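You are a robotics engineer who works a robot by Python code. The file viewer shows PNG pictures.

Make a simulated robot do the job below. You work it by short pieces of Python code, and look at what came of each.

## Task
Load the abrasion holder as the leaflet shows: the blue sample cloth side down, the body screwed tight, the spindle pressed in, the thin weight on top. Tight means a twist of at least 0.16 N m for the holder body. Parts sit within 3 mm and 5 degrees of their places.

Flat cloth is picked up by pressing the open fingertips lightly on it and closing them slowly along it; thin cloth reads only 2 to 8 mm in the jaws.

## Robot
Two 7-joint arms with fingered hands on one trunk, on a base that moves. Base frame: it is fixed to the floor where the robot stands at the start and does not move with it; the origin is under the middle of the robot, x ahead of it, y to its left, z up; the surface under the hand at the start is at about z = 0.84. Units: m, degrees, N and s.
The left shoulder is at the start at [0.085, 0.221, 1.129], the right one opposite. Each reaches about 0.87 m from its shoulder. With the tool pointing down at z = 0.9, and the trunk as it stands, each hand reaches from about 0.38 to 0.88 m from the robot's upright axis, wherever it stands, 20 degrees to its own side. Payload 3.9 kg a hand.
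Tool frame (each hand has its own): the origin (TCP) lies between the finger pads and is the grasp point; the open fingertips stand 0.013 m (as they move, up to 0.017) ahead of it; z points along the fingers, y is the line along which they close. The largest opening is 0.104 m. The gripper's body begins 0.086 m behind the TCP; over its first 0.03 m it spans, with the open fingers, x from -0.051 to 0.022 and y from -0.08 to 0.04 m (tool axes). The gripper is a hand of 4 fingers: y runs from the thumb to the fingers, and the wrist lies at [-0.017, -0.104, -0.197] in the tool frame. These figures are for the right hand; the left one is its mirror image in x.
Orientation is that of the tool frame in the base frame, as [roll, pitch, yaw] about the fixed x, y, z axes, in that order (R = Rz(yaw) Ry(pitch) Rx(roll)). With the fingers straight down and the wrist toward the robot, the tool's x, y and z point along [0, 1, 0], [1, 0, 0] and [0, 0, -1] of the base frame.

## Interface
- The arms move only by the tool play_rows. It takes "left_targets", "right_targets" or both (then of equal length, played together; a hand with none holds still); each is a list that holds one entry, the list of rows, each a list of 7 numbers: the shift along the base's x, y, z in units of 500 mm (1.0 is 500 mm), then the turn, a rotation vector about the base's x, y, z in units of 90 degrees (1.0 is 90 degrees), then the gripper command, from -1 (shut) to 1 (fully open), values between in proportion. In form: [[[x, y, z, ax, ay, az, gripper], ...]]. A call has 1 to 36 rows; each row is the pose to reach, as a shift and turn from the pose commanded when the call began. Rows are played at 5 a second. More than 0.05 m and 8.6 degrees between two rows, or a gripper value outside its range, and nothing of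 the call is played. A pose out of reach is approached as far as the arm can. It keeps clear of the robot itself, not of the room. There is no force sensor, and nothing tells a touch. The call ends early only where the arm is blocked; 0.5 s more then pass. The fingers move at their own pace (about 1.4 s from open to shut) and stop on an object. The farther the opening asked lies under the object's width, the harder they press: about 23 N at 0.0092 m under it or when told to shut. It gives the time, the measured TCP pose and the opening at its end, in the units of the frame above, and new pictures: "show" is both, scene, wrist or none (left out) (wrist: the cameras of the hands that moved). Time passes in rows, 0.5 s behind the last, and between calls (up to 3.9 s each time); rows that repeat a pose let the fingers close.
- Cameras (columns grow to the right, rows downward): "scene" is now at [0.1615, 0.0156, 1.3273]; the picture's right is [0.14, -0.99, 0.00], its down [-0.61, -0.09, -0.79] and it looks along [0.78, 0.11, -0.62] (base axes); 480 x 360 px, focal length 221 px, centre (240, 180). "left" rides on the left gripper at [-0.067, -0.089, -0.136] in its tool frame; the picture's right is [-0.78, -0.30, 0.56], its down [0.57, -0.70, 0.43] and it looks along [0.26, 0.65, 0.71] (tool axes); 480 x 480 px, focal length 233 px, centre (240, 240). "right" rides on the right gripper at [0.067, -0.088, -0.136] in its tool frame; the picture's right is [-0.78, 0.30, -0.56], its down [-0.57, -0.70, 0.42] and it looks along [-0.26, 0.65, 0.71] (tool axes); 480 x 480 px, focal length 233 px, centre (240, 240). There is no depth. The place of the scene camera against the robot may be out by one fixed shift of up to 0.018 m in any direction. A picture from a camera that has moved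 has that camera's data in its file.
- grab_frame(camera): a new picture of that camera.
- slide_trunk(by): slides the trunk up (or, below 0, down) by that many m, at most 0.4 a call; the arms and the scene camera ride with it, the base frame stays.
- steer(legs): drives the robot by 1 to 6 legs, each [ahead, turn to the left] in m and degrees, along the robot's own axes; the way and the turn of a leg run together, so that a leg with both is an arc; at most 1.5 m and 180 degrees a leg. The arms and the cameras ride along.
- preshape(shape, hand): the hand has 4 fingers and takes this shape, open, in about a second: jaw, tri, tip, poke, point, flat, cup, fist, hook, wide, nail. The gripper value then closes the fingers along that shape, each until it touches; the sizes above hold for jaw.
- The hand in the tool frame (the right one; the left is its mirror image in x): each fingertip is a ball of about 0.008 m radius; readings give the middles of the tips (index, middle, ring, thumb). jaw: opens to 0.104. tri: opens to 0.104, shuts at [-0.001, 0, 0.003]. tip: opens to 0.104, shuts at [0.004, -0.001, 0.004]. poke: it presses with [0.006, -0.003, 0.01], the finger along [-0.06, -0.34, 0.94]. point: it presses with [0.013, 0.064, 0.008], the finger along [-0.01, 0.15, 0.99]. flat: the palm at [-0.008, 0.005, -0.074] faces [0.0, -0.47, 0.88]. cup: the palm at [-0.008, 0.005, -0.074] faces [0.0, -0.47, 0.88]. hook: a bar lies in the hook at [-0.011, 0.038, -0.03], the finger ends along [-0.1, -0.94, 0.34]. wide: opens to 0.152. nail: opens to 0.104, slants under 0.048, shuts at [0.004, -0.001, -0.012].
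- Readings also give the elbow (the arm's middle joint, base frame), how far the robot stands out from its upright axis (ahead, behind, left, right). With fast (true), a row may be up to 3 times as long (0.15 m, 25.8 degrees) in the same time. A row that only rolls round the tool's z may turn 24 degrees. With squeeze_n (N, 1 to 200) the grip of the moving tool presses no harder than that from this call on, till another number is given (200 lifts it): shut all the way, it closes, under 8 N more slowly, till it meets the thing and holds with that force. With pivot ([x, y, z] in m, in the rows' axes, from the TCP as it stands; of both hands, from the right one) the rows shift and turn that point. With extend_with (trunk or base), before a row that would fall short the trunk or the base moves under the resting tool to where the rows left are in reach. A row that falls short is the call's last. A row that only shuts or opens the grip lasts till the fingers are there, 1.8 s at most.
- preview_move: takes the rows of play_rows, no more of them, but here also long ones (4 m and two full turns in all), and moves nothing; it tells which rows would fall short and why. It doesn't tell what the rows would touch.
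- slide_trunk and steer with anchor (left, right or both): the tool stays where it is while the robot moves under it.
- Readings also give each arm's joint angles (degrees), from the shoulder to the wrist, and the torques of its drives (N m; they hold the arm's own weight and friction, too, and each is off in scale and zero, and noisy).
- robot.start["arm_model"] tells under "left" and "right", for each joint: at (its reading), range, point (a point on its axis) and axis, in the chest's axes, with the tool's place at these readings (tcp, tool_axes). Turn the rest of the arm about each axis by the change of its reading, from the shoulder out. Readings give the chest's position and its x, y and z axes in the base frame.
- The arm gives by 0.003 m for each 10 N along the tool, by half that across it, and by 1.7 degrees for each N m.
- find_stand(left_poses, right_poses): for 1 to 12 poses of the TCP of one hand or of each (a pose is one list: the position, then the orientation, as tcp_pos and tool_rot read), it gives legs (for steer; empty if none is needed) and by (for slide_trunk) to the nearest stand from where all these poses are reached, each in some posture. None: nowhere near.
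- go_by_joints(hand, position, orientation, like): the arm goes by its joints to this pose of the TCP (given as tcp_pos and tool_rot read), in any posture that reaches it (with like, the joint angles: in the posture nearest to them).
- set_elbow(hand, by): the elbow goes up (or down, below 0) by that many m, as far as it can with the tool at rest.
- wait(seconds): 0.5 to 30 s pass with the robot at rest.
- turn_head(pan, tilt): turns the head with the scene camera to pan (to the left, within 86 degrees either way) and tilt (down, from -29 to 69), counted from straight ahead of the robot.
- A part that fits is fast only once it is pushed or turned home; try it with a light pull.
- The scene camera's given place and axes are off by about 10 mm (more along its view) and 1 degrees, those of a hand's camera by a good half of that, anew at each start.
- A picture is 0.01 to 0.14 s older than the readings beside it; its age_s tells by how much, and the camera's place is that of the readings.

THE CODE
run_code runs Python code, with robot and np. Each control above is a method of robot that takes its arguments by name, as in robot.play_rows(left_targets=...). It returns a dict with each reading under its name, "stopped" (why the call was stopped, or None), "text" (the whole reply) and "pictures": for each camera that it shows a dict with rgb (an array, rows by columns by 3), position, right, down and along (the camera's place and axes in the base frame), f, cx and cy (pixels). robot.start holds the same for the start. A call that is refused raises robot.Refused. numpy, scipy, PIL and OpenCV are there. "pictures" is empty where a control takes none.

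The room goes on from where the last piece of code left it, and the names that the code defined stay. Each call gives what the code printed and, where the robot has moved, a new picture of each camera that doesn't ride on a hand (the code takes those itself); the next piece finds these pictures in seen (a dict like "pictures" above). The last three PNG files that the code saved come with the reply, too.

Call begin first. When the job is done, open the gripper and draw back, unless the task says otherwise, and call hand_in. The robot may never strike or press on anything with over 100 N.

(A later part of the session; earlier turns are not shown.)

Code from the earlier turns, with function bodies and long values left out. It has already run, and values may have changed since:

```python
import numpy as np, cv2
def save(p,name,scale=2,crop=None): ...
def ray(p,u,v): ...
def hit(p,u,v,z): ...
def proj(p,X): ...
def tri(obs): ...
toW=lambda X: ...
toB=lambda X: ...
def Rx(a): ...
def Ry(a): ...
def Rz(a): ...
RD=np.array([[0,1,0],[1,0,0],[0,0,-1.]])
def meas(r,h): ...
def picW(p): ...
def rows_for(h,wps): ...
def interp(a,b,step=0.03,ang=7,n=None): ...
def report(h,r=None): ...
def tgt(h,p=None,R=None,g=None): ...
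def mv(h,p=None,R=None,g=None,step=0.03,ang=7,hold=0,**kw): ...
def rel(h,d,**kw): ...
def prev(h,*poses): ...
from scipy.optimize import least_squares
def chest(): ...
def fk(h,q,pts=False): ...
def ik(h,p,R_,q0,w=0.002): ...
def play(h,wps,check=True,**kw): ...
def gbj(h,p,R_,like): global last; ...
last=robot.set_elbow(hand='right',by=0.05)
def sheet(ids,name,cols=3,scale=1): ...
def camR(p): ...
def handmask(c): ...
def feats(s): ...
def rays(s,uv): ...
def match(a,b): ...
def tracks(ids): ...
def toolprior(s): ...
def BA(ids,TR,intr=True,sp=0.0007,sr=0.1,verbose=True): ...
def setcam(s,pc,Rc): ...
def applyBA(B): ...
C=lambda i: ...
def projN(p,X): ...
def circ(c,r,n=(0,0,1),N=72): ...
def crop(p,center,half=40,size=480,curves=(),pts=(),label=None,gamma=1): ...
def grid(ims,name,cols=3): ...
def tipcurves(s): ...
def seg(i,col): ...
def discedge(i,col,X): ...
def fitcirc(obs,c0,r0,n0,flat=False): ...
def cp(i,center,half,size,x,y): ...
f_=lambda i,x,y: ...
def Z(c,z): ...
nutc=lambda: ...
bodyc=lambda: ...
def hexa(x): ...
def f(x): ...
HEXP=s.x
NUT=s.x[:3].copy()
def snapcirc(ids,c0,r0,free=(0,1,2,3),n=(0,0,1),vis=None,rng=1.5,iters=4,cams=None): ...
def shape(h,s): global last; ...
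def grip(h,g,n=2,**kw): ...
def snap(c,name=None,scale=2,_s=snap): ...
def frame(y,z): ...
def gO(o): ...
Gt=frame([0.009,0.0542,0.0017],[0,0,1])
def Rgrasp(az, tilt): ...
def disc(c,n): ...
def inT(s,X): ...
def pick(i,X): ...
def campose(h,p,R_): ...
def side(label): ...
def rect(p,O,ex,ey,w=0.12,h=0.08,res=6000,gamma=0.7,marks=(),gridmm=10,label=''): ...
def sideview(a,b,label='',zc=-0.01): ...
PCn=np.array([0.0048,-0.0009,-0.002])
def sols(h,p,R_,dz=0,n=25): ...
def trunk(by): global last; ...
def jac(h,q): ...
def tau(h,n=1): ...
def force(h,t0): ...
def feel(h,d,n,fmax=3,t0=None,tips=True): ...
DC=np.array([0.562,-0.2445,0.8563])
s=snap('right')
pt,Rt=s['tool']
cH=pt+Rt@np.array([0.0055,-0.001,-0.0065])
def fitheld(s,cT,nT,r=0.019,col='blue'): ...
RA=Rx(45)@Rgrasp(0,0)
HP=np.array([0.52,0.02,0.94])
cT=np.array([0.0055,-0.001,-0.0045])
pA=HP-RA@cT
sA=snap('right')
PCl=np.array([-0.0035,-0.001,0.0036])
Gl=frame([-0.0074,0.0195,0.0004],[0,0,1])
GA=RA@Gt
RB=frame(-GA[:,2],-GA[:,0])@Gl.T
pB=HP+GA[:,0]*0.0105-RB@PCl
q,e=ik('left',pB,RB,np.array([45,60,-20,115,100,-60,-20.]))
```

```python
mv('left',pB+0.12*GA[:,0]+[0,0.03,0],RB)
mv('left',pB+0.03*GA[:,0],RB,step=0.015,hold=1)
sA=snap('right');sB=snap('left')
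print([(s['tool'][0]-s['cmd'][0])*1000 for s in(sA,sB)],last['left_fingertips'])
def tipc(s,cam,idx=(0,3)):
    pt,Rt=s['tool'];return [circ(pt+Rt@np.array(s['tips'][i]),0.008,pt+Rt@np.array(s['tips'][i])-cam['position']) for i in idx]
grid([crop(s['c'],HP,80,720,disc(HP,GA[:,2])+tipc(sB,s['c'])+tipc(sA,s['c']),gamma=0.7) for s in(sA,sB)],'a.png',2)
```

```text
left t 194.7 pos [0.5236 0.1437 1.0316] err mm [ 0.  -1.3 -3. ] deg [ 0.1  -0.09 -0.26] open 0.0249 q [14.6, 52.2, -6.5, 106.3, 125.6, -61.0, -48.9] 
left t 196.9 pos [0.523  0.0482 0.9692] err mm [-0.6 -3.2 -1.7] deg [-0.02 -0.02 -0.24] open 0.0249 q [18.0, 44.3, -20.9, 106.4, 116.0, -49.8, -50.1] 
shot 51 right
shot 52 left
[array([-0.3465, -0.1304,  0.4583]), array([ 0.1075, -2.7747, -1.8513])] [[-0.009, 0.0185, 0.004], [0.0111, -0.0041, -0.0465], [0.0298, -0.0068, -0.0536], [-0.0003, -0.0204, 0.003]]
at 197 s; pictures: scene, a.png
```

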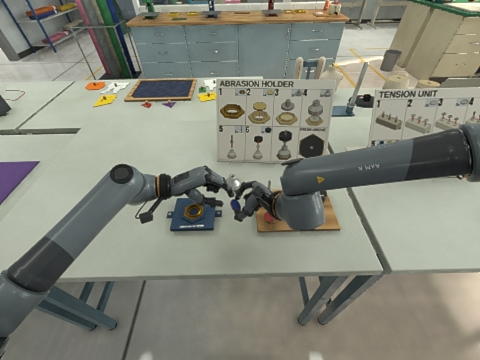

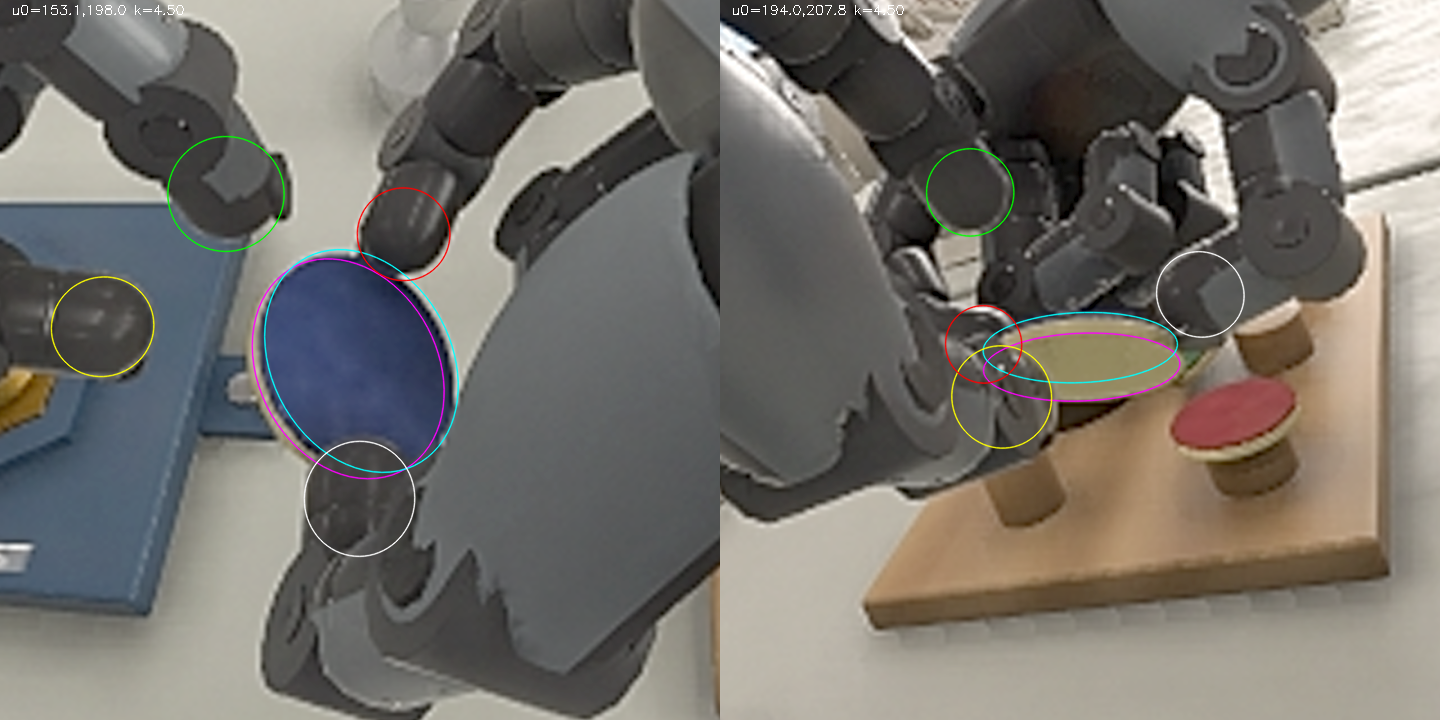

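```python
offL=np.array([0,-0.0022,-0.0019])
mv('left',pB-offL,RB,step=0.006,hold=1)
sA=snap('right');sB=snap('left')
print([(s['tool'][0]-s['cmd'][0])*1000 for s in(sA,sB)],last['left_fingertips'])
pt,Rt=sB['tool'];print([GA.T@(pt+Rt@np.array(sB['tips'][i])-HP)*1000 for i in(0,3)])
grid([crop(s['c'],HP,70,720,disc(HP,GA[:,2])+tipc(sB,s['c']),gamma=0.7) for s in(sA,sB)],'a.png',2)
```

```text
left t 198.2 pos [0.5246 0.0297 0.9503] err mm [ 1.  -2.7 -1.3] deg [ 0.04  0.1  -0.16] open 0.0249 q [18.5, 41.5, -23.6, 104.7, 113.9, -48.4, -51.3] 
shot 53 right
shot 54 left
[array([-0.261 , -0.2025,  0.5066]), array([ 1.197 , -2.9107, -1.5379])] [[-0.009, 0.0185, 0.004], [0.0111, -0.0041, -0.0465], [0.0298, -0.0068, -0.0536], [-0.0003, -0.0204, 0.003]]
[array([ 10.2045,   2.9375, -20.9357]), array([10.5384, -2.6767, 18.5392])]
at 198 s; pictures: scene, a.png
```

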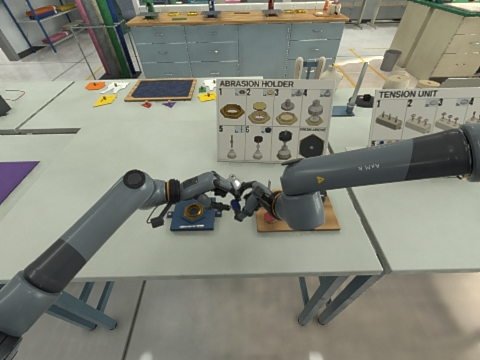

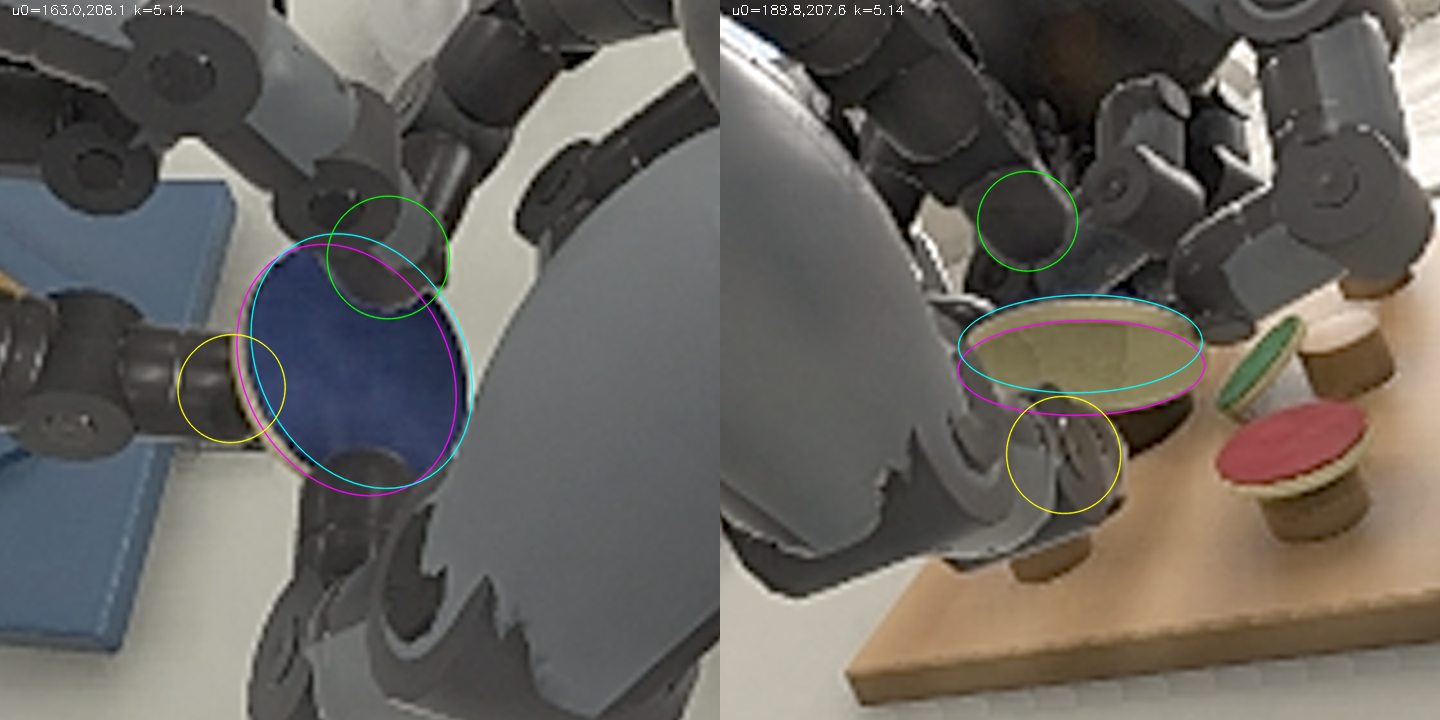

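```python
rel('left',GA[:,2]*0.0014-GA[:,0]*0.0005,quiet=True)
grip('left',gO(0.012))
grip('left',-1,n=2,squeeze_n=7)
report('left');report('right')
sA=snap('right');sB=snap('left')
pt,Rt=sB['tool'];print([GA.T@(pt+Rt@np.array(sB['tips'][i])-HP)*1000 for i in(0,3)])
grid([crop(s['c'],HP,70,720,disc(HP,GA[:,2])+tipc(sB,s['c']),gamma=0.7) for s in(sA,sB)],'a.png',2)
```

```text
g -0.769 open 0.011 [[-0.0077, 0.013, 0.0041], [0.0111, -0.0028, -0.0464], [0.0298, -0.0068, -0.0536], [-0.0004, -0.0138, 0.0026]]
g -1 open 0.0 [[-0.0074, 0.0038, 0.0037], [0.0105, -0.0033, -0.0487], [0.0307, -0.007, -0.0575], [0.001, -0.0096, 0.003]]
left t 201.1 pos [0.5238 0.0301 0.9493] err mm [ 0.2 -3.  -1. ] deg [-0.05  0.08 -0.04] open 0.0 q [18.3, 41.4, -23.6, 104.6, 114.0, -48.4, -51.5] 
right t 201.1 pos [0.52   0.0193 0.9329] err mm [-0.2  0.   0. ] deg [-0.13 -0.04  0.31] open 0.0294 q [88.2, 57.9, -101.9, 114.6, -152.3, 30.9, -36.6] 
shot 55 right
shot 56 left
[array([10.5173, -1.9398, -5.5874]), array([10.9091,  1.1603,  9.9318])]
at 201 s; pictures: scene, a.png
```

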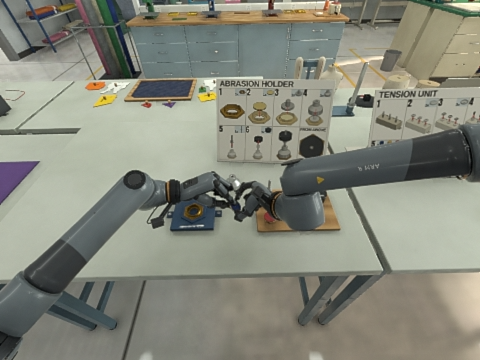

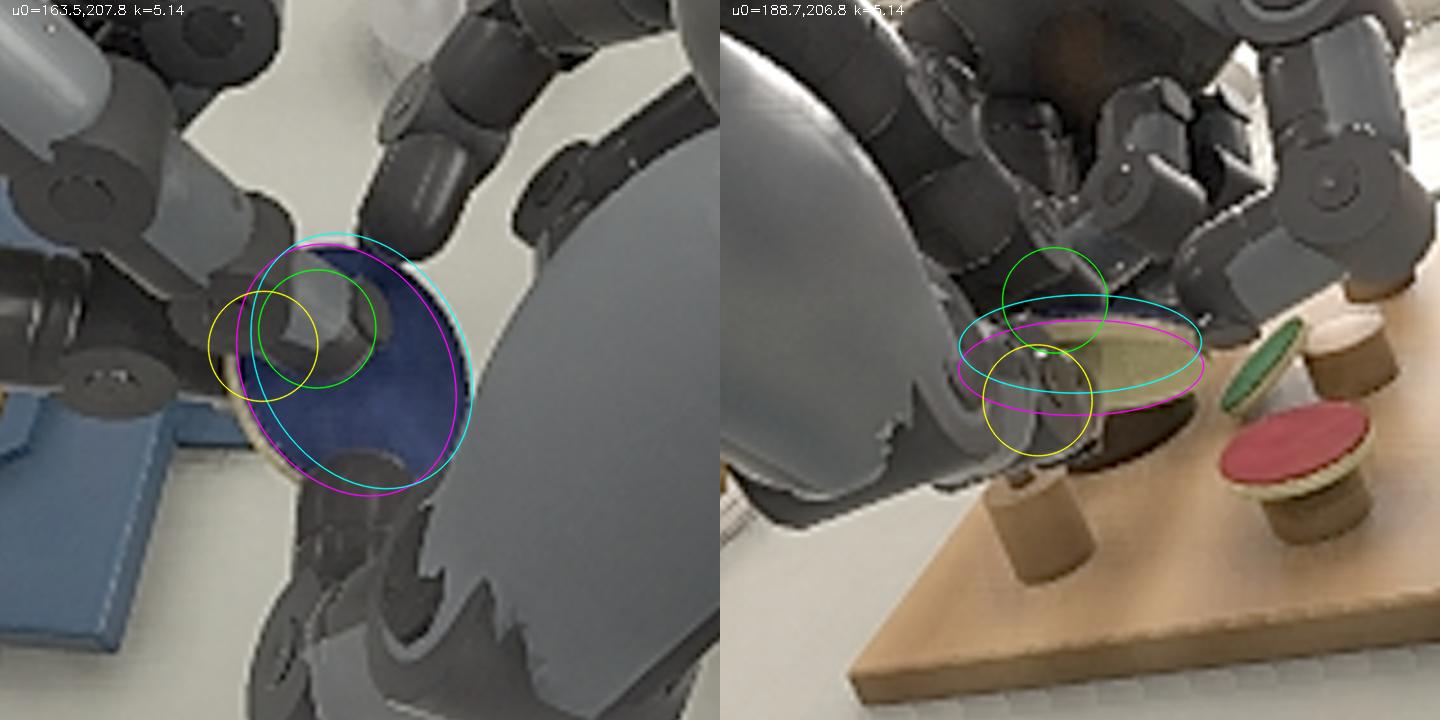

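```python
grip('right',gO(0.048),n=3)
sA=snap('right');sB=snap('left');print(last['left_opening'],last['left_fingertips'])
grid([crop(s['c'],HP,70,720,disc(HP,GA[:,2]),gamma=0.7) for s in(sA,sB)],'a.png',2)
```

```text
g -0.077 open 0.0483 [[0.0101, 0.0311, -0.012], [-0.0113, -0.0044, -0.0466], [-0.0303, -0.0069, -0.0542], [0.0, -0.0341, -0.0129]]
shot 57 right
shot 58 left
0.0 [[-0.007, 0.0035, 0.0039], [0.0107, -0.002, -0.0576], [0.0301, -0.0056, -0.0655], [0.0016, -0.0104, 0.0034]]
at 203 s; pictures: scene, a.png
```

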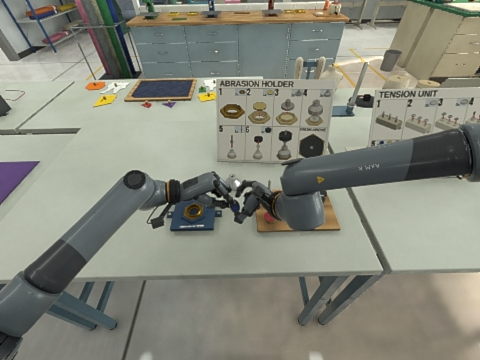

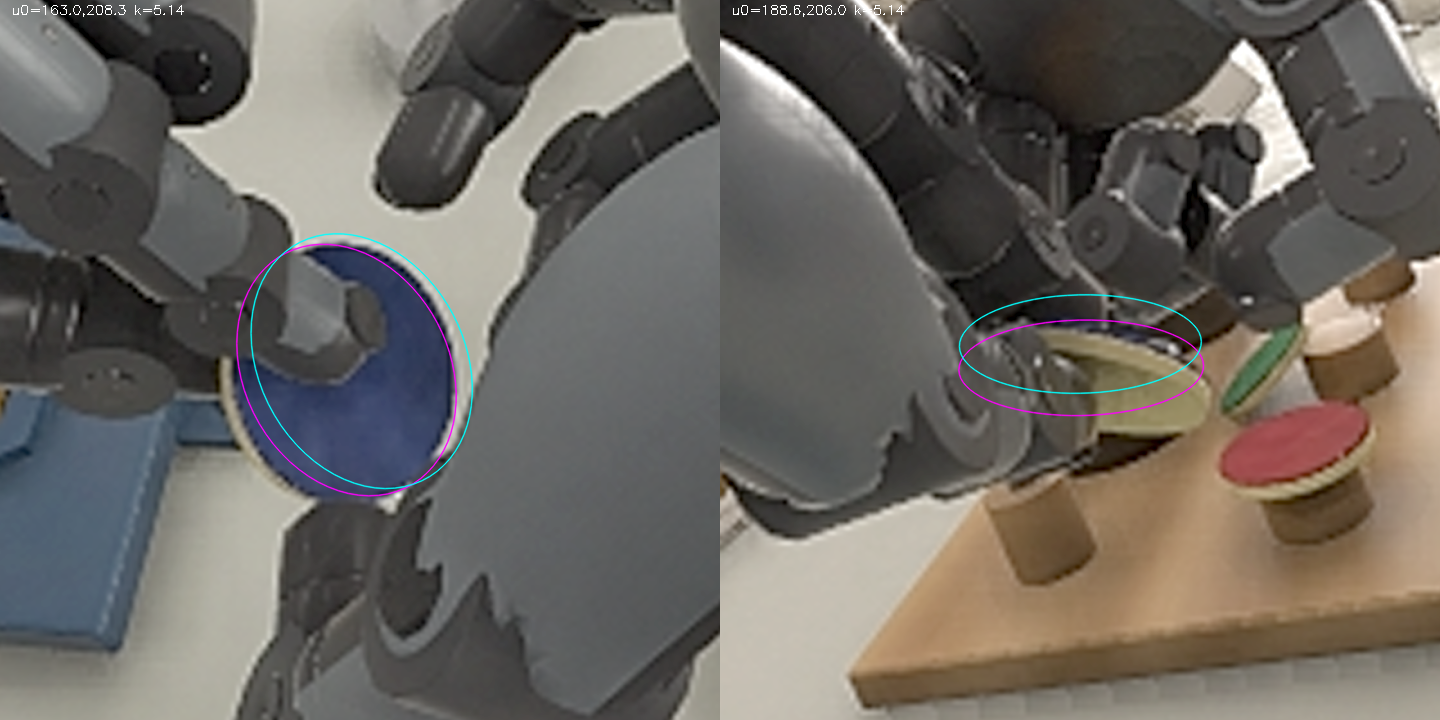

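```python
rel('right',-GA[:,2]*0.04,step=0.01)
s1=snap('right')
mv('right',[0.50,-0.16,1.03],Rx(20)@Rgrasp(0,0))
sB=snap('left');print(last['left_fingertips'])
tp=np.array(last['left_fingertips']);PCl=(tp[0]+tp[3])/2;Gl=frame(tp[0]-tp[3],[0,0,1])
pt,Rt=sB['tool'];nW=Rt@Gl[:,1];cW=pt+Rt@(PCl+Gl[:,2]*0.0105)
uv=discedge(s1['id'],'blue',cW+0.005*Rt@Gl[:,2])
grid([crop(s['c'],cW,60,600,disc(cW,nW),gamma=0.7) for s in(s1,sB)],'a.png',2)
def Rput(al,tilt):
    a=np.array([np.cos(np.radians(al)),np.sin(np.radians(al)),0]);t=np.radians(tilt)
    return frame(a*np.cos(t)-[0,0,np.sin(t)],-a*np.sin(t)-[0,0,np.cos(t)])@Gl.T
Rq=Rput(0,42);pq=np.array([0.515,0.035,0.863])-Rq@PCl
prev('left',([0.52,0.04,0.95],Rput(-60,0)),([0.52,0.04,0.94],Rput(-20,20)),(pq+[0,0,0.04],Rq),(pq,Rq))
q=np.array(last['left_joint angles'])
for p_,R_ in(([0.52,0.04,0.95],Rput(-60,0)),([0.52,0.04,0.94],Rput(-20,20)),(pq,Rq)):
    q,e=ik('left',np.array(p_),R_,q);print(np.round(q),e)
```

```text
right t 204.1 pos [ 0.5191 -0.0089  0.9618] err mm [-1.1  0.2  0.6] deg [-0.13 -0.04  0.31] open 0.0483 q [93.6, 64.6, -105.4, 117.7, -147.6, 26.8, -39.6] 
shot 59 right
right t 205.8 pos [ 0.5008 -0.158   1.0304] err mm [0.8 2.  0.4] deg [ 0.16 -0.19 -0.02] open 0.0483 q [120.3, 89.2, -125.8, 124.6, -108.4, 35.4, -94.9] 
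shot 60 left
[[-0.008, 0.0074, 0.0044], [0.0107, -0.002, -0.0576], [0.0301, -0.0056, -0.0655], [-0.0002, -0.0068, 0.0023]]
every row is in reach
left fingertips at the last pose, as now bent (base frame): [[0.667, 0.157, 0.856], [0.691, 0.16, 0.916], [0.692, 0.176, 0.929], [0.656, 0.161, 0.867]]
[ 17.  26. -33. 124.  23. -77.  22.] 0.0026674298166942446
[  30.   11.  -40.  107.    4. -111.   54.] 0.0008739240382310234
[  46.   18.  -51.   86.   39. -114.   82.] 0.002104810569050648
at 206 s; pictures: scene, a.png
```

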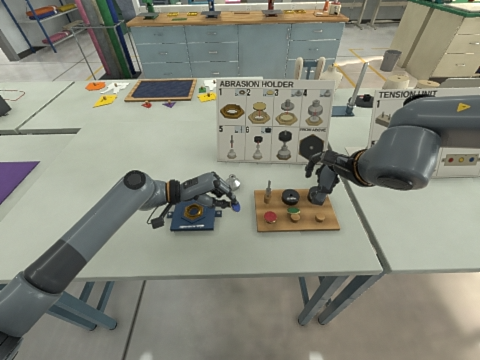

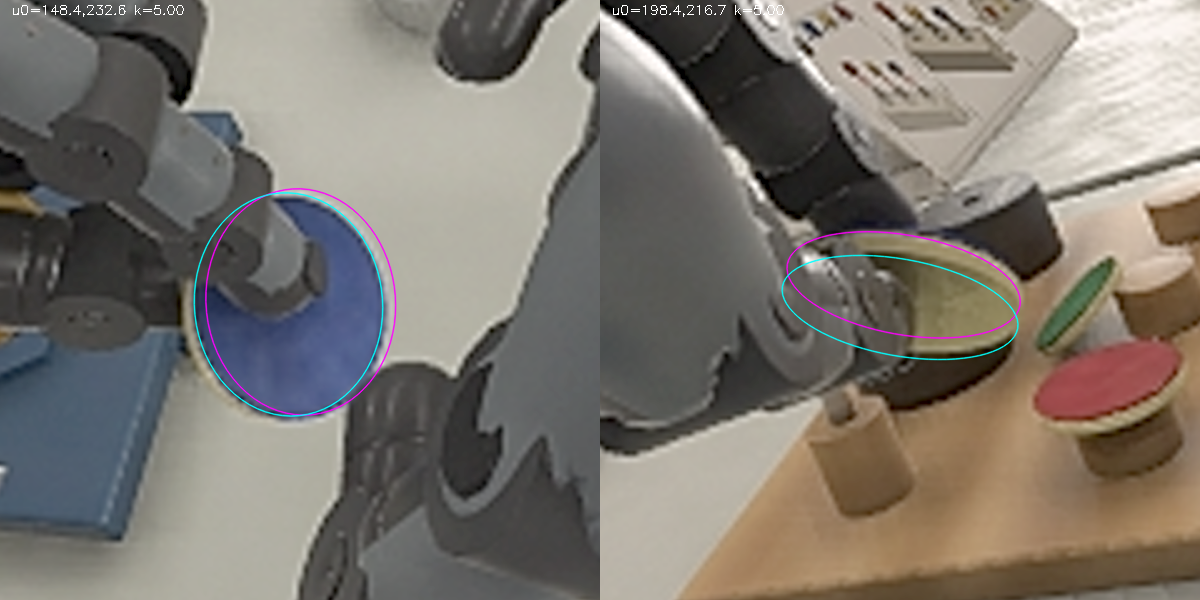

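```python
mv('left',[0.52,0.04,0.94],Rput(-60,0),step=0.015,ang=6)
mv('left',[0.52,0.04,0.93],Rput(-20,20),step=0.015,ang=6)
mv('left',pq+[0,0,0.04],Rq,step=0.015,ang=6)
mv('left',pq+[0,0,0.010],Rq,step=0.01,hold=1)
sB=snap('left');sA=snap('right');print(last['left_fingertips'],(sB['tool'][0]-sB['cmd'][0])*1000)
pt,Rt=sB['tool'];tp=np.array(last['left_fingertips']);PC2=(tp[0]+tp[3])/2
nW=Rt@Gl[:,1];cW=pt+Rt@(PC2+Gl[:,2]*0.0105);print(cW,nW,min(c[:,2].min() for c in disc(cW,nW)))
grid([crop(s['c'],cW,60,600,disc(cW,nW),gamma=0.7) for s in(sA,sB)],'a.png',2)
```

```text
left t 208.1 pos [0.5212 0.0372 0.9389] err mm [ 1.2 -2.8 -1.1] deg [ 0.1  -0.32  0.03] open 0.0004 q [26.6, 43.6, -45.2, 124.9, 28.5, -65.8, 37.7] 
left t 210.2 pos [0.5196 0.0375 0.929 ] err mm [-0.4 -2.5 -1. ] deg [-0.05  0.1   0.02] open 0.0001 q [38.5, 24.8, -50.1, 110.1, 20.6, -106.9, 68.7] 
left t 211.7 pos [0.5166 0.0373 0.9051] err mm [ 1.5 -1.2 -1.9] deg [ 0.04 -0.27  0.3 ] open 0.0001 q [52.5, 22.8, -53.9, 90.9, 49.6, -115.5, 87.2] 
left t 212.9 pos [0.515  0.0369 0.8747] err mm [-0.1 -1.5 -2.3] deg [-0.01 -0.4   0.17] open 0.0001 q [54.0, 25.1, -60.5, 89.4, 52.7, -108.8, 89.2] 
shot 61 left
shot 62 right
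[[-0.0067, 0.0058, 0.0037], [0.0107, -0.002, -0.0576], [0.0301, -0.0056, -0.0655], [0.0001, -0.008, 0.0032]] [-0.1914 -1.3729 -2.5191]
[0.5065 0.0336 0.8635] [ 0.747   0.0016 -0.6648] 0.8479447166001506
at 213 s; pictures: scene, a.png
```

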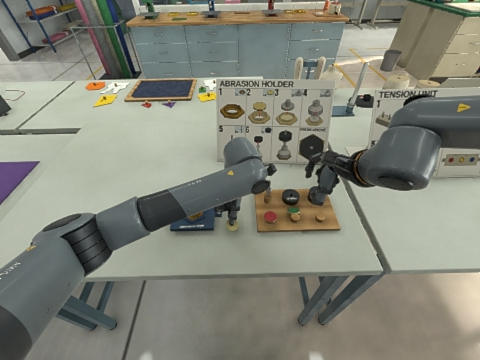

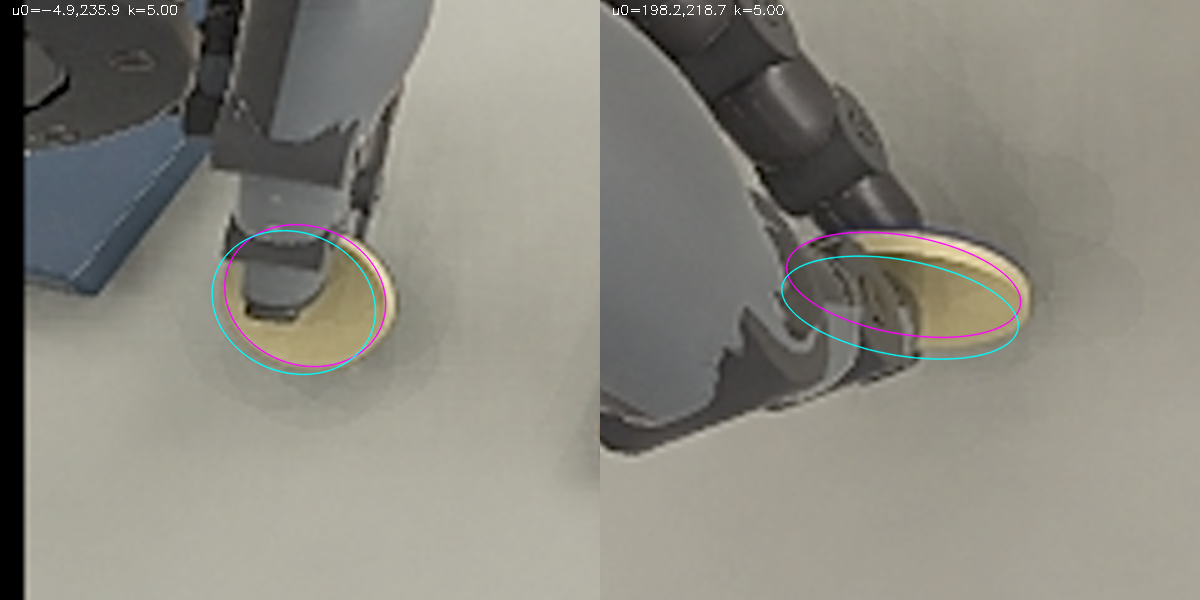

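```python
rel('left',[0,0,-0.005],step=0.005,quiet=True)
t0=feel('left',[0,0,-0.0012],3,fmax=1.5)
grip('left',gO(0.012),n=3)
a=snap('right')
rel('left',[0.02,0,0.0],step=0.003,hold=1)
b=snap('right')
rel('left',[0.01,0,0.06],step=0.015,hold=1)
c=snap('right');d=snap('left')
X=[0.51,0.033,0.845]
grid([crop(s['c'],X,50,400,gamma=0.7) for s in(a,b,c,d)],'a.png',4)
```

```text
cmd [0.5151 0.0384 0.8708] err [ 0.8 -1.4 -2.7] F [-0. -0. -0.] dtau [0. 0. 0. 0. 0. 0. 0.] [-6.7  5.8  3.7  0.  -8.1  1.5]
cmd [0.5151 0.0384 0.8696] err [-0.4 -1.2 -2.3] F [-0.5 -0.4  2.3] dtau [-1.07  0.18 -0.26 -0.67 -0.04  0.06 -0.04] [-6.7  5.8  3.7  0.  -8.1  1.5]
g -0.769 open 0.0099 [[-0.0077, 0.0133, 0.0044], [0.011, -0.0042, -0.0462], [0.0299, -0.0072, -0.0542], [0.0012, -0.0138, 0.0034]]
shot 63 right
left t 217.9 pos [0.5344 0.0358 0.8677] err mm [-0.6 -2.6 -1.9] deg [ 0.04 -0.27  0.2 ] open 0.0099 q [58.7, 25.1, -64.7, 83.7, 56.9, -104.0, 88.1] 
shot 64 right
left t 219.4 pos [0.5445 0.0362 0.9275] err mm [-0.6 -2.2 -2.1] deg [-0.01 -0.4   0.17] open 0.0099 q [67.6, 29.6, -66.6, 86.8, 67.2, -105.6, 90.3] 
shot 65 right
shot 66 left
at 219 s; pictures: scene, a.png
```

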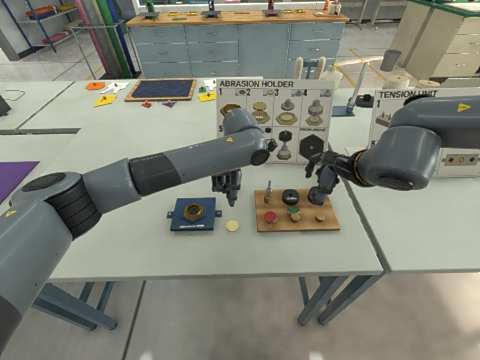

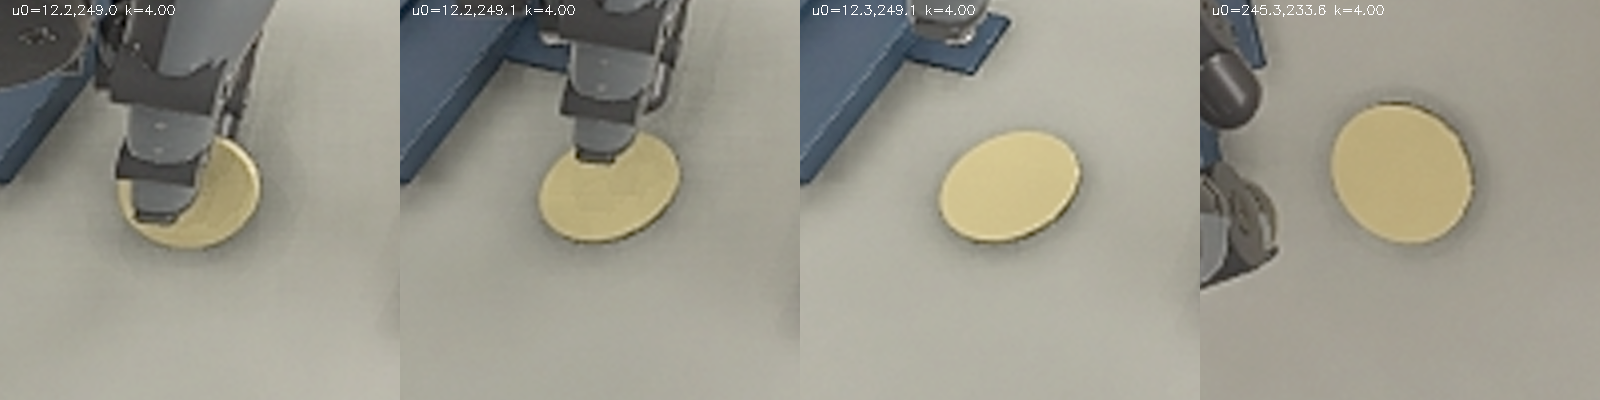

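```python
a=snapcirc([65,66],[0.509,0.030,0.844],0.019,rng=3);DC=a[:3].copy()
for yaw,pit,u,v in[(-45,-25,370,280),(-40,-30,380,280),(-30,-30,390,280),(-50,-35,380,300),(-35,-20,390,260)]:
    RL=Rz(yaw)@Ry(pit)@RD;o,d=ray(campose('left',np.zeros(3),RL),u,v);p_=Z(NUT,0.875)-0.19*d-o
    print(yaw,pit,'tcp',p_,'cam',p_+o,'d',d,'dist',np.linalg.norm((p_-NUT)[:2]))
```

```text
circle [0.5164 0.033  0.8429 0.0189] n 120 mad 0.22
-45 -25 tcp [0.623  0.1904 0.9268] cam [0.4754 0.2536 1.012 ] d [ 0.4502 -0.5269 -0.7209] dist 0.07220782207435009
-40 -30 tcp [0.6212 0.2011 0.9302] cam [0.4634 0.2556 1.0021] d [ 0.5135 -0.5372 -0.6691] dist 0.07673372743257031
-30 -30 tcp [0.6166 0.2139 0.9322] cam [0.4517 0.2401 1.0041] d [ 0.575  -0.456  -0.6793] dist 0.08208246366037408
-50 -35 tcp [0.6233 0.1835 0.9401] cam [0.4738 0.2689 0.9982] d [ 0.4589 -0.6076 -0.6482] dist 0.06923472323984908
-35 -20 tcp [0.6277 0.2143 0.9206] cam [0.4779 0.2463 1.0185] d [ 0.437  -0.4887 -0.7552] dist 0.09030644906726726
at 219 s; pictures: none, as the robot has not moved
```

```python
RL=Rz(-50)@Ry(-40)@RD;o,d=ray(campose('left',np.zeros(3),RL),400,330);pO=Z(NUT,0.875)-0.235*d-o;print(pO,pO+o,d)
rel('left',[0,0.03,0.06])
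mv('left',[0.58,0.22,1.02],Rz(-10)@Ry(-5)@RD,g=-0.8)
mv('left',pO+[0,0,0.002],RL,hold=1)
RO=RL
sO=snap('left','l.png')
DC=np.array([0.5164,0.0330,0.8437])
Rn=Rgrasp(30,0);pn=Z(DC,0.840)-Rn@PCn
pnut=Z(NUT,0.868)-Rn@PCn
prev('right',(pn+[0,0,0.1],Rn),(pn,Rn),(pnut+[0,0,0.04],Rn),(pnut,Rn))
q=np.array(last['right_joint angles'])
for p_ in(pn,pnut):
    q,e=ik('right',p_,Rn,q);print(np.round(q),e)
    print(ik('right',p_,Rn,np.array([60,50,-45,100,70,-80,20.])))
```

```text
[0.606  0.2038 0.9873] [0.4536 0.2926 1.031 ] [ 0.4568 -0.5919 -0.664 ]
left t 220.6 pos [0.5467 0.0674 0.987 ] err mm [ 1.6 -1.  -2.6] deg [-0.17 -0.05  0.18] open 0.01 q [78.4, 40.0, -72.3, 93.1, 81.0, -103.4, 91.2] 
left t 222.6 pos [0.5797 0.2182 1.0197] err mm [-0.3 -1.8 -0.3] deg [-0.15 -0.28 -0.1 ] open 0.01 q [58.7, 86.5, -68.6, 126.9, 48.7, -49.5, 62.5] 
left t 225.0 pos [0.6053 0.2025 0.9872] err mm [-0.8 -1.3 -2.1] deg [-0.  -0.  -0.1] open 0.0125 q [32.4, 79.7, -59.3, 103.1, 20.2, 21.1, 50.0] 
shot 67 left
every row is in reach
right fingertips at the last pose, as now bent (base frame): [[0.783, 0.255, 0.879], [0.746, 0.235, 0.912], [0.742, 0.216, 0.92], [0.718, 0.248, 0.878]]
[  96.   33. -113.   97. -135.   41.  -86.] 0.0010759618021878366
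(array([ 33.8692,  30.8438, -64.7164, 106.8268,  11.0473, -67.7641,  58.6564]), np.float64(0.0017915313088577261))
[  95.   16. -104.   71. -118.   43. -104.] 0.001390819051667928
(array([ 51.8193,  12.5886, -69.8484,  84.6593,  18.2235, -68.1032,  63.8051]), np.float64(0.0015670879472520828))
at 225 s; pictures: scene, l.png
```

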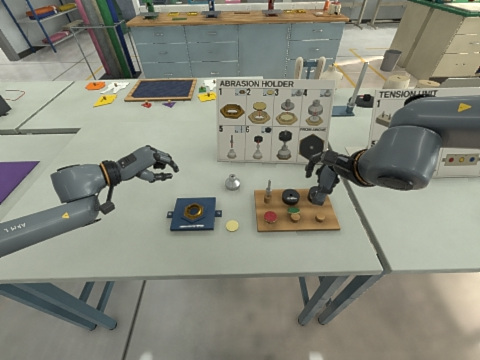

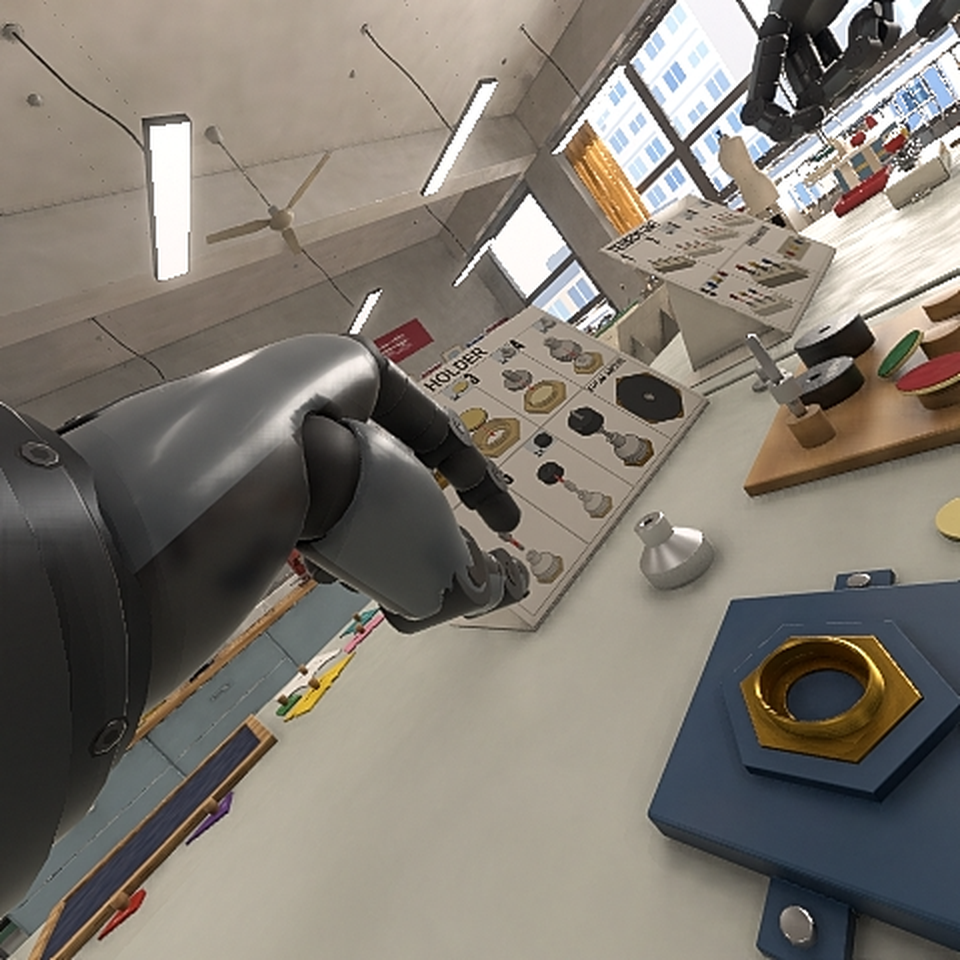

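```python
RO=Rz(-55)@Ry(-40)@RD;pO=np.array([0.612,0.255,0.965])
mv('left',pO,RO,hold=1)
mv('right',pn+[0,0,0.10],Rn,g=gO(0.048),hold=1);sa=snap('right')
mv('right',pn+[0,0,0.03],Rn,step=0.015,hold=1);sb=snap('right');sO=snap('left')
print(last['right_fingertips'])
for s in(sa,sb):
    print((s['tool'][0]-s['cmd'][0])*1000);snapcirc([s['id']],DC,0.019,free=(0,1),rng=2.5)
a=snapcirc([65,66,sa['id'],sb['id']],DC,0.019,rng=2)
grid([crop(sb['c'],DC,80,480,[circ(DC,0.019)]+tipcurves(sb)),sb['rgb'],sO['rgb']],'a.png',3)
```

```text
left t 226.2 pos [0.6128 0.2553 0.9623] err mm [ 0.8  0.3 -2.7] deg [ 0.06 -0.08  0.  ] open 0.0125 q [37.9, 78.4, -68.1, 88.1, 15.6, 38.2, 54.0] 
right t 228.4 pos [0.52   0.0271 0.9394] err mm [ 1.  -1.8  1.4] deg [-0.08  0.24  0.02] open 0.0483 q [110.2, 40.7, -113.5, 103.6, -118.1, 39.3, -94.5] 
shot 68 right
right t 229.7 pos [0.5192 0.0276 0.8683] err mm [ 0.2 -1.2  0.3] deg [ 0.02  0.27 -0.07] open 0.0483 q [102.3, 34.5, -114.8, 99.1, -129.6, 39.1, -86.0] 
shot 69 right
shot 70 left
[[0.0101, 0.0311, -0.012], [-0.0113, -0.0044, -0.0466], [-0.0303, -0.0069, -0.0542], [0.0, -0.0341, -0.0129]]
[ 1.1398 -1.3814  0.9966]
circle [0.5169 0.0335 0.8437 0.019 ] n 60 mad 0.01
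[ 0.6177 -0.973  -0.0047]
circle [0.5164 0.0332 0.8437 0.019 ] n 57 mad 0.04
circle [0.5165 0.0333 0.8436 0.019 ] n 236 mad 0.25
at 230 s; pictures: scene, a.png
```

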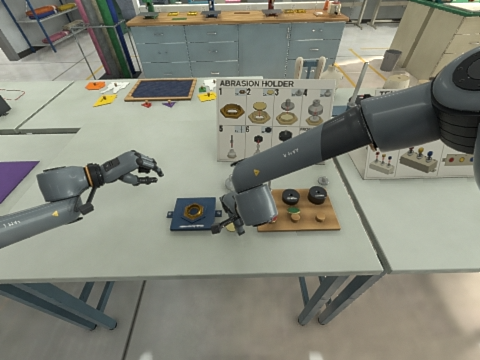

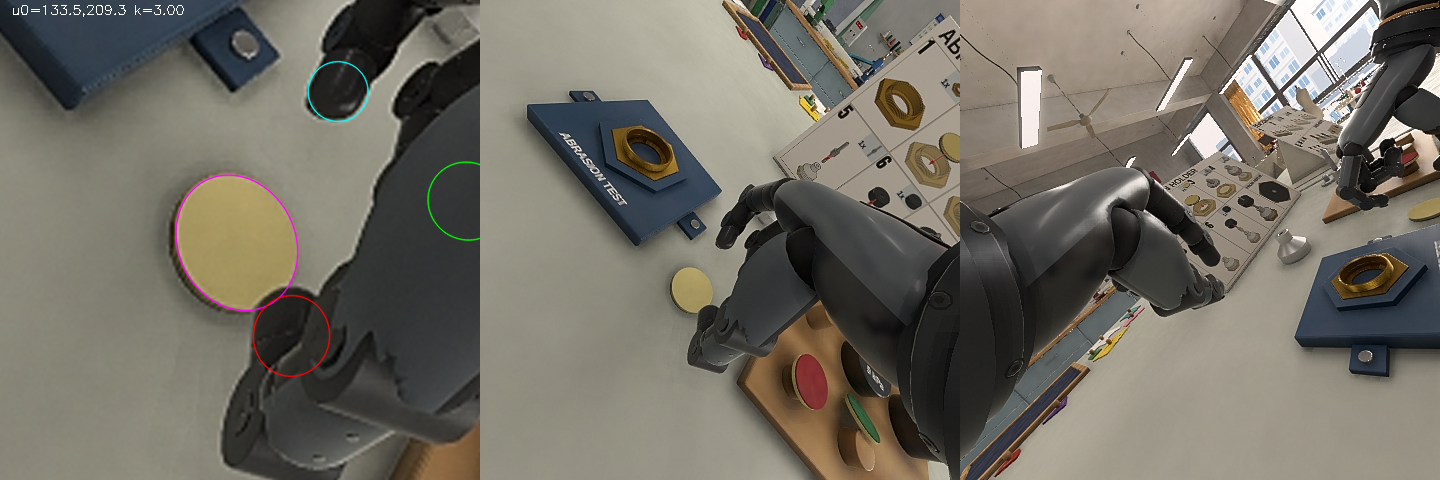

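```python
DC=np.array([0.5165,0.0333,0.8437])
pn=Z(DC,0.840)-Rn@PCn-np.array([0.0006,-0.001,0])
mv('right',pn+[0,0,0.003],Rn,step=0.007)
t0=feel('right',[0,0,-0.001],5,fmax=1.5)
s=snap('right');print(inT(s,DC))
grip('right',-1,n=2,squeeze_n=5)
s1=snap('right')
rel('right',[0,0,0.024],step=0.008,hold=1)
s2=snap('right');pt,Rt=s2['tool'];cH=pt+Rt@np.array([0.0048,-0.001,-0.0062])
grid([crop(s['c'],DC,60,480,[circ(DC,0.019)]),crop(s1['c'],DC,60,480,[circ(DC,0.019)]),crop(s2['c'],cH,60,480,[circ(cH,0.019)])],'a.png',3)
```

```text
right t 231.0 pos [0.5204 0.03   0.8414] err mm [ 1.9 -0.2  0.4] deg [-0.08  0.24 -0.08] open 0.0483 q [98.6, 32.0, -114.8, 96.7, -133.6, 39.5, -83.8] 
cmd [0.5185 0.0302 0.84  ] err [2.  0.1 1.2] F [-0. -0. -0.] dtau [0. 0. 0. 0. 0. 0. 0.] [ 10.1  31.1 -12.    0.  -34.1 -12.9]
cmd [0.5185 0.0302 0.839 ] err [-0.2 -0.3 -0.5] F [ 1.5  1.5 -2.8] dtau [0.48 0.77 0.09 0.62 0.02 0.06 0.  ] [ 10.1  31.1 -12.    0.  -34.1 -12.9]
cmd [0.5185 0.0302 0.838 ] err [-1.  -0.5  0.3] F [ 0.5  0.5 -1. ] dtau [ 0.32  0.14 -0.05  0.15  0.02  0.01 -0.01] [ 10.1  31.1 -12.    0.  -34.1 -12.9]
cmd [0.5185 0.0302 0.837 ] err [-0.7  1.4  0.9] F [ 1.3  0.5 -1.3] dtau [ 0.39  0.13 -0.37  0.27  0.21 -0.21 -0.05] [ 10.1  31.1 -12.    0.  -34.1 -12.9]
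cmd [0.5185 0.0302 0.836 ] err [-0.8  1.5  1.8] F [-0.5 -0.8  3.3] dtau [-1.24 -0.38 -0.58 -0.01  0.08 -0.15 -0.06] [ 10.1  31.1 -12.    0.  -34.1 -12.9]
shot 71 right
[ 0.0023 -0.001  -0.0057]
g -1 open 0.0305 [[0.009, 0.0218, -0.0112], [-0.0112, -0.0037, -0.053], [-0.03, -0.0068, -0.0603], [0.0001, -0.0262, -0.013]]
shot 72 right
right t 235.8 pos [0.5171 0.0301 0.86  ] err mm [-1.4 -0.1 -0. ] deg [-0.04  0.14 -0.18] open 0.03 q [101.0, 33.7, -114.4, 98.7, -131.1, 39.8, -85.2] 
shot 73 right
at 236 s; pictures: scene, a.png
```

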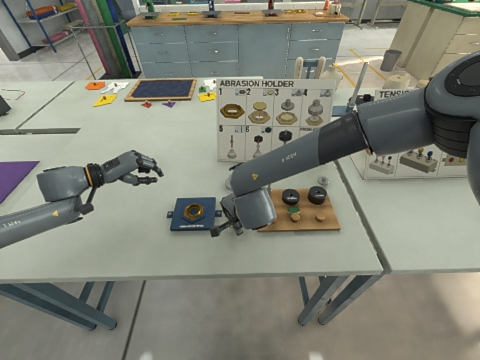

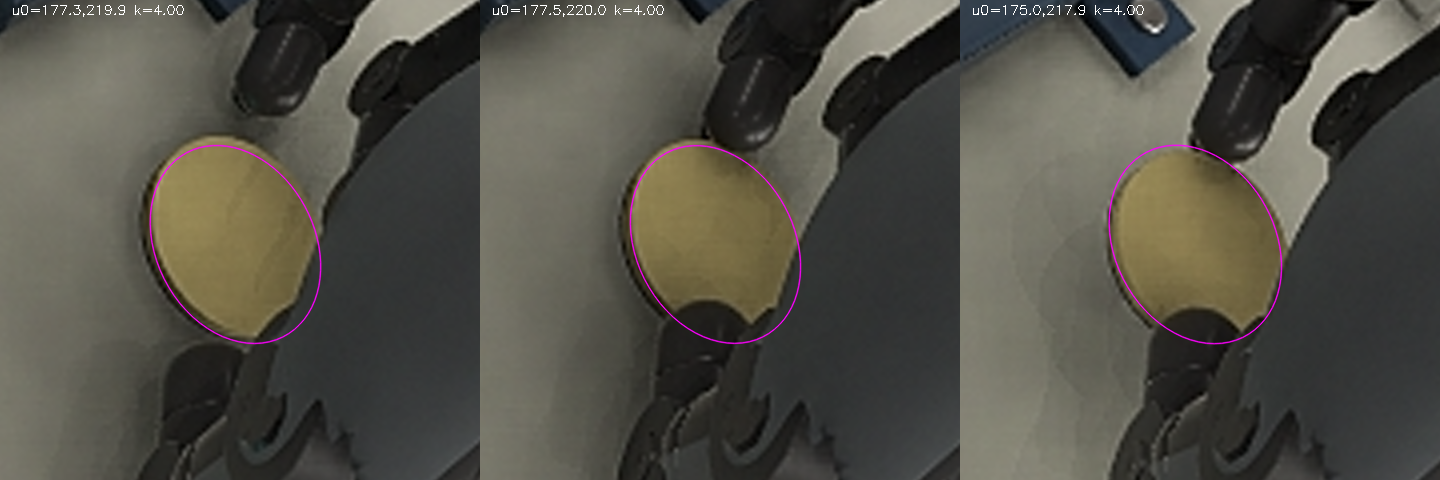

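```python
def hexpts(x,n=14):
    H=hexa(x);P=[];T=[]
    for a,b in zip(H[:-1],H[1:]):
        for t in np.linspace(.12,.88,n): P.append(a+(b-a)*t);T.append((b-a)/np.linalg.norm(b-a))
    return np.array(P),np.array(T)
def hexedges(p,x,rng):
    X,T=hexpts(x);P=projN(p,X);t=projN(p,X+0.001*T)-P;Nn=np.c_[t[:,1],-t[:,0]];Nn/=np.linalg.norm(Nn,axis=1,keepdims=True)
    Nn*=np.sign(((P-projN(p,x[:3]))*Nn).sum(1))[:,None]
    im=p['rgb'].astype(np.float32);f=(im[...,0]-im[...,2])/(im[...,0]+im[...,2]+20);f=cv2.GaussianBlur(f,(0,0),0.5)
    ts=np.arange(-rng,rng+.1,0.125);Q=P[:,None]+ts[None,:,None]*Nn[:,None]-0.5
    g=cv2.GaussianBlur(im[...,0]-im[...,2],(0,0),0.5)
    S=cv2.remap(f,Q[...,0].astype(np.float32),Q[...,1].astype(np.float32),cv2.INTER_LINEAR)
    S2=cv2.remap(g,Q[...,0].astype(np.float32),Q[...,1].astype(np.float32),cv2.INTER_CUBIC)
    G=S2[:,:-8]-S2[:,8:];k=G.argmax(1)+4;j=np.arange(len(k))
    ok=(S[j,np.clip(k-12,0,len(ts)-1)]>0.2)&(S[j,np.clip(k+12,0,len(ts)-1)]<-0.08)&(k>4)&(k<len(ts)-5)
    return X,Nn,P+ts[k][:,None]*Nn,ok
def relock(s,verbose=True,sz=0.0007):
    p=s['c'];p0=s.setdefault('p0',p['position'].copy())
    for it,rng in enumerate((4,3,2.5)):
        X,Nn,E,ok=hexedges(p,HEXP,rng)
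        def f(d):
            q=dict(p,position=p0+d);return np.r_[((projN(q,X)-E)*Nn).sum(1)[ok]/2,d/[0.002,0.002,sz]*0.3]
        r=least_squares(f,p['position']-p0,x_scale=0.001,loss='soft_l1',f_scale=0.3);p['position']=p0+r.x
    if 'tool0' not in s: s['tool0']=s['tool']
    s['tool']=(s['tool0'][0]+r.x,s['tool0'][1])
    if verbose: print('relock',s['id'],r.x*1000,'n',ok.sum(),'mad',np.round(np.median(np.abs(r.fun))*2,2))
# refine the hexagon itself on the calibrated views
for it in range(3):
    O=[(C(i),*hexedges(C(i),HEXP,2.5)) for i in(4,16,17,19,20,21,6,8,9,13)]
    r=least_squares(lambda x:np.concatenate([((projN(p,hexpts(x)[0])-E)*Nn).sum(1)[ok] for p,X,Nn,E,ok in O]),HEXP,x_scale=[.001]*4+[.1],loss='soft_l1',f_scale=0.3);HEXP=r.x
print(HEXP,np.median(np.abs(r.fun)),len(r.fun));NUT=HEXP[:3].copy()
cT=np.array([0.0046,-0.0015,-0.006])
pnut=Z(NUT,0.882)-Rn@cT
rel('right',[0,0,0.035],step=0.01)
mv('right',pnut+[0,0,0.012],step=0.012)
mv('right',pnut,step=0.006,hold=1)
def look2():
    a=snap('right');b=snap('left');relock(a);relock(b);return a,b
a,b=look2();pt,Rt=a['tool'];cH=pt+Rt@cT
x=snapcirc([a['id'],b['id']],cH,0.019,free=(0,1,2),rng=2)
print('disc-nut mm',(x[:3]-NUT)*1000,inT(a,x[:3]))
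grid([crop(s['c'],Z(NUT,0.87),60,720,[circ(x[:3],0.019),hexa(HEXP),circ(Z(NUT,0.8665),0.0197)],gamma=0.7) for s in(a,b)],'a.png',2)
```

```text
[0.5608 0.1536 0.8595 0.0327 0.0209] 0.15880101622114867 638
right t 237.0 pos [0.5179 0.0302 0.8943] err mm [-0.6  0.1 -0.7] deg [-0.04  0.14 -0.08] open 0.03 q [105.1, 36.7, -113.9, 101.4, -125.8, 39.7, -88.5] 
right t 239.7 pos [0.5631 0.1497 0.8883] err mm [-0.9 -0.2  0.3] deg [-0.08  0.24 -0.08] open 0.03 q [101.1, 15.9, -108.5, 72.4, -110.8, 40.2, -103.4] 
right t 240.5 pos [0.563  0.1501 0.8771] err mm [-1.   0.3  1.1] deg [ 0.02  0.27 -0.07] open 0.0308 q [99.9, 14.8, -109.1, 71.1, -111.9, 39.5, -102.7] 
shot 74 right
shot 75 left
relock 74 [ 0.1032 -0.2595 -0.2199] n 23 mad 0.13
relock 75 [ 0.0192 -1.0258  0.137 ] n 4 mad 0.09
circle [0.5614 0.1523 0.8798 0.019 ] n 79 mad 0.33
disc-nut mm [ 0.5689 -1.2638 20.3353] [ 0.0032 -0.0013 -0.0033]
at 241 s; pictures: scene, a.png
```

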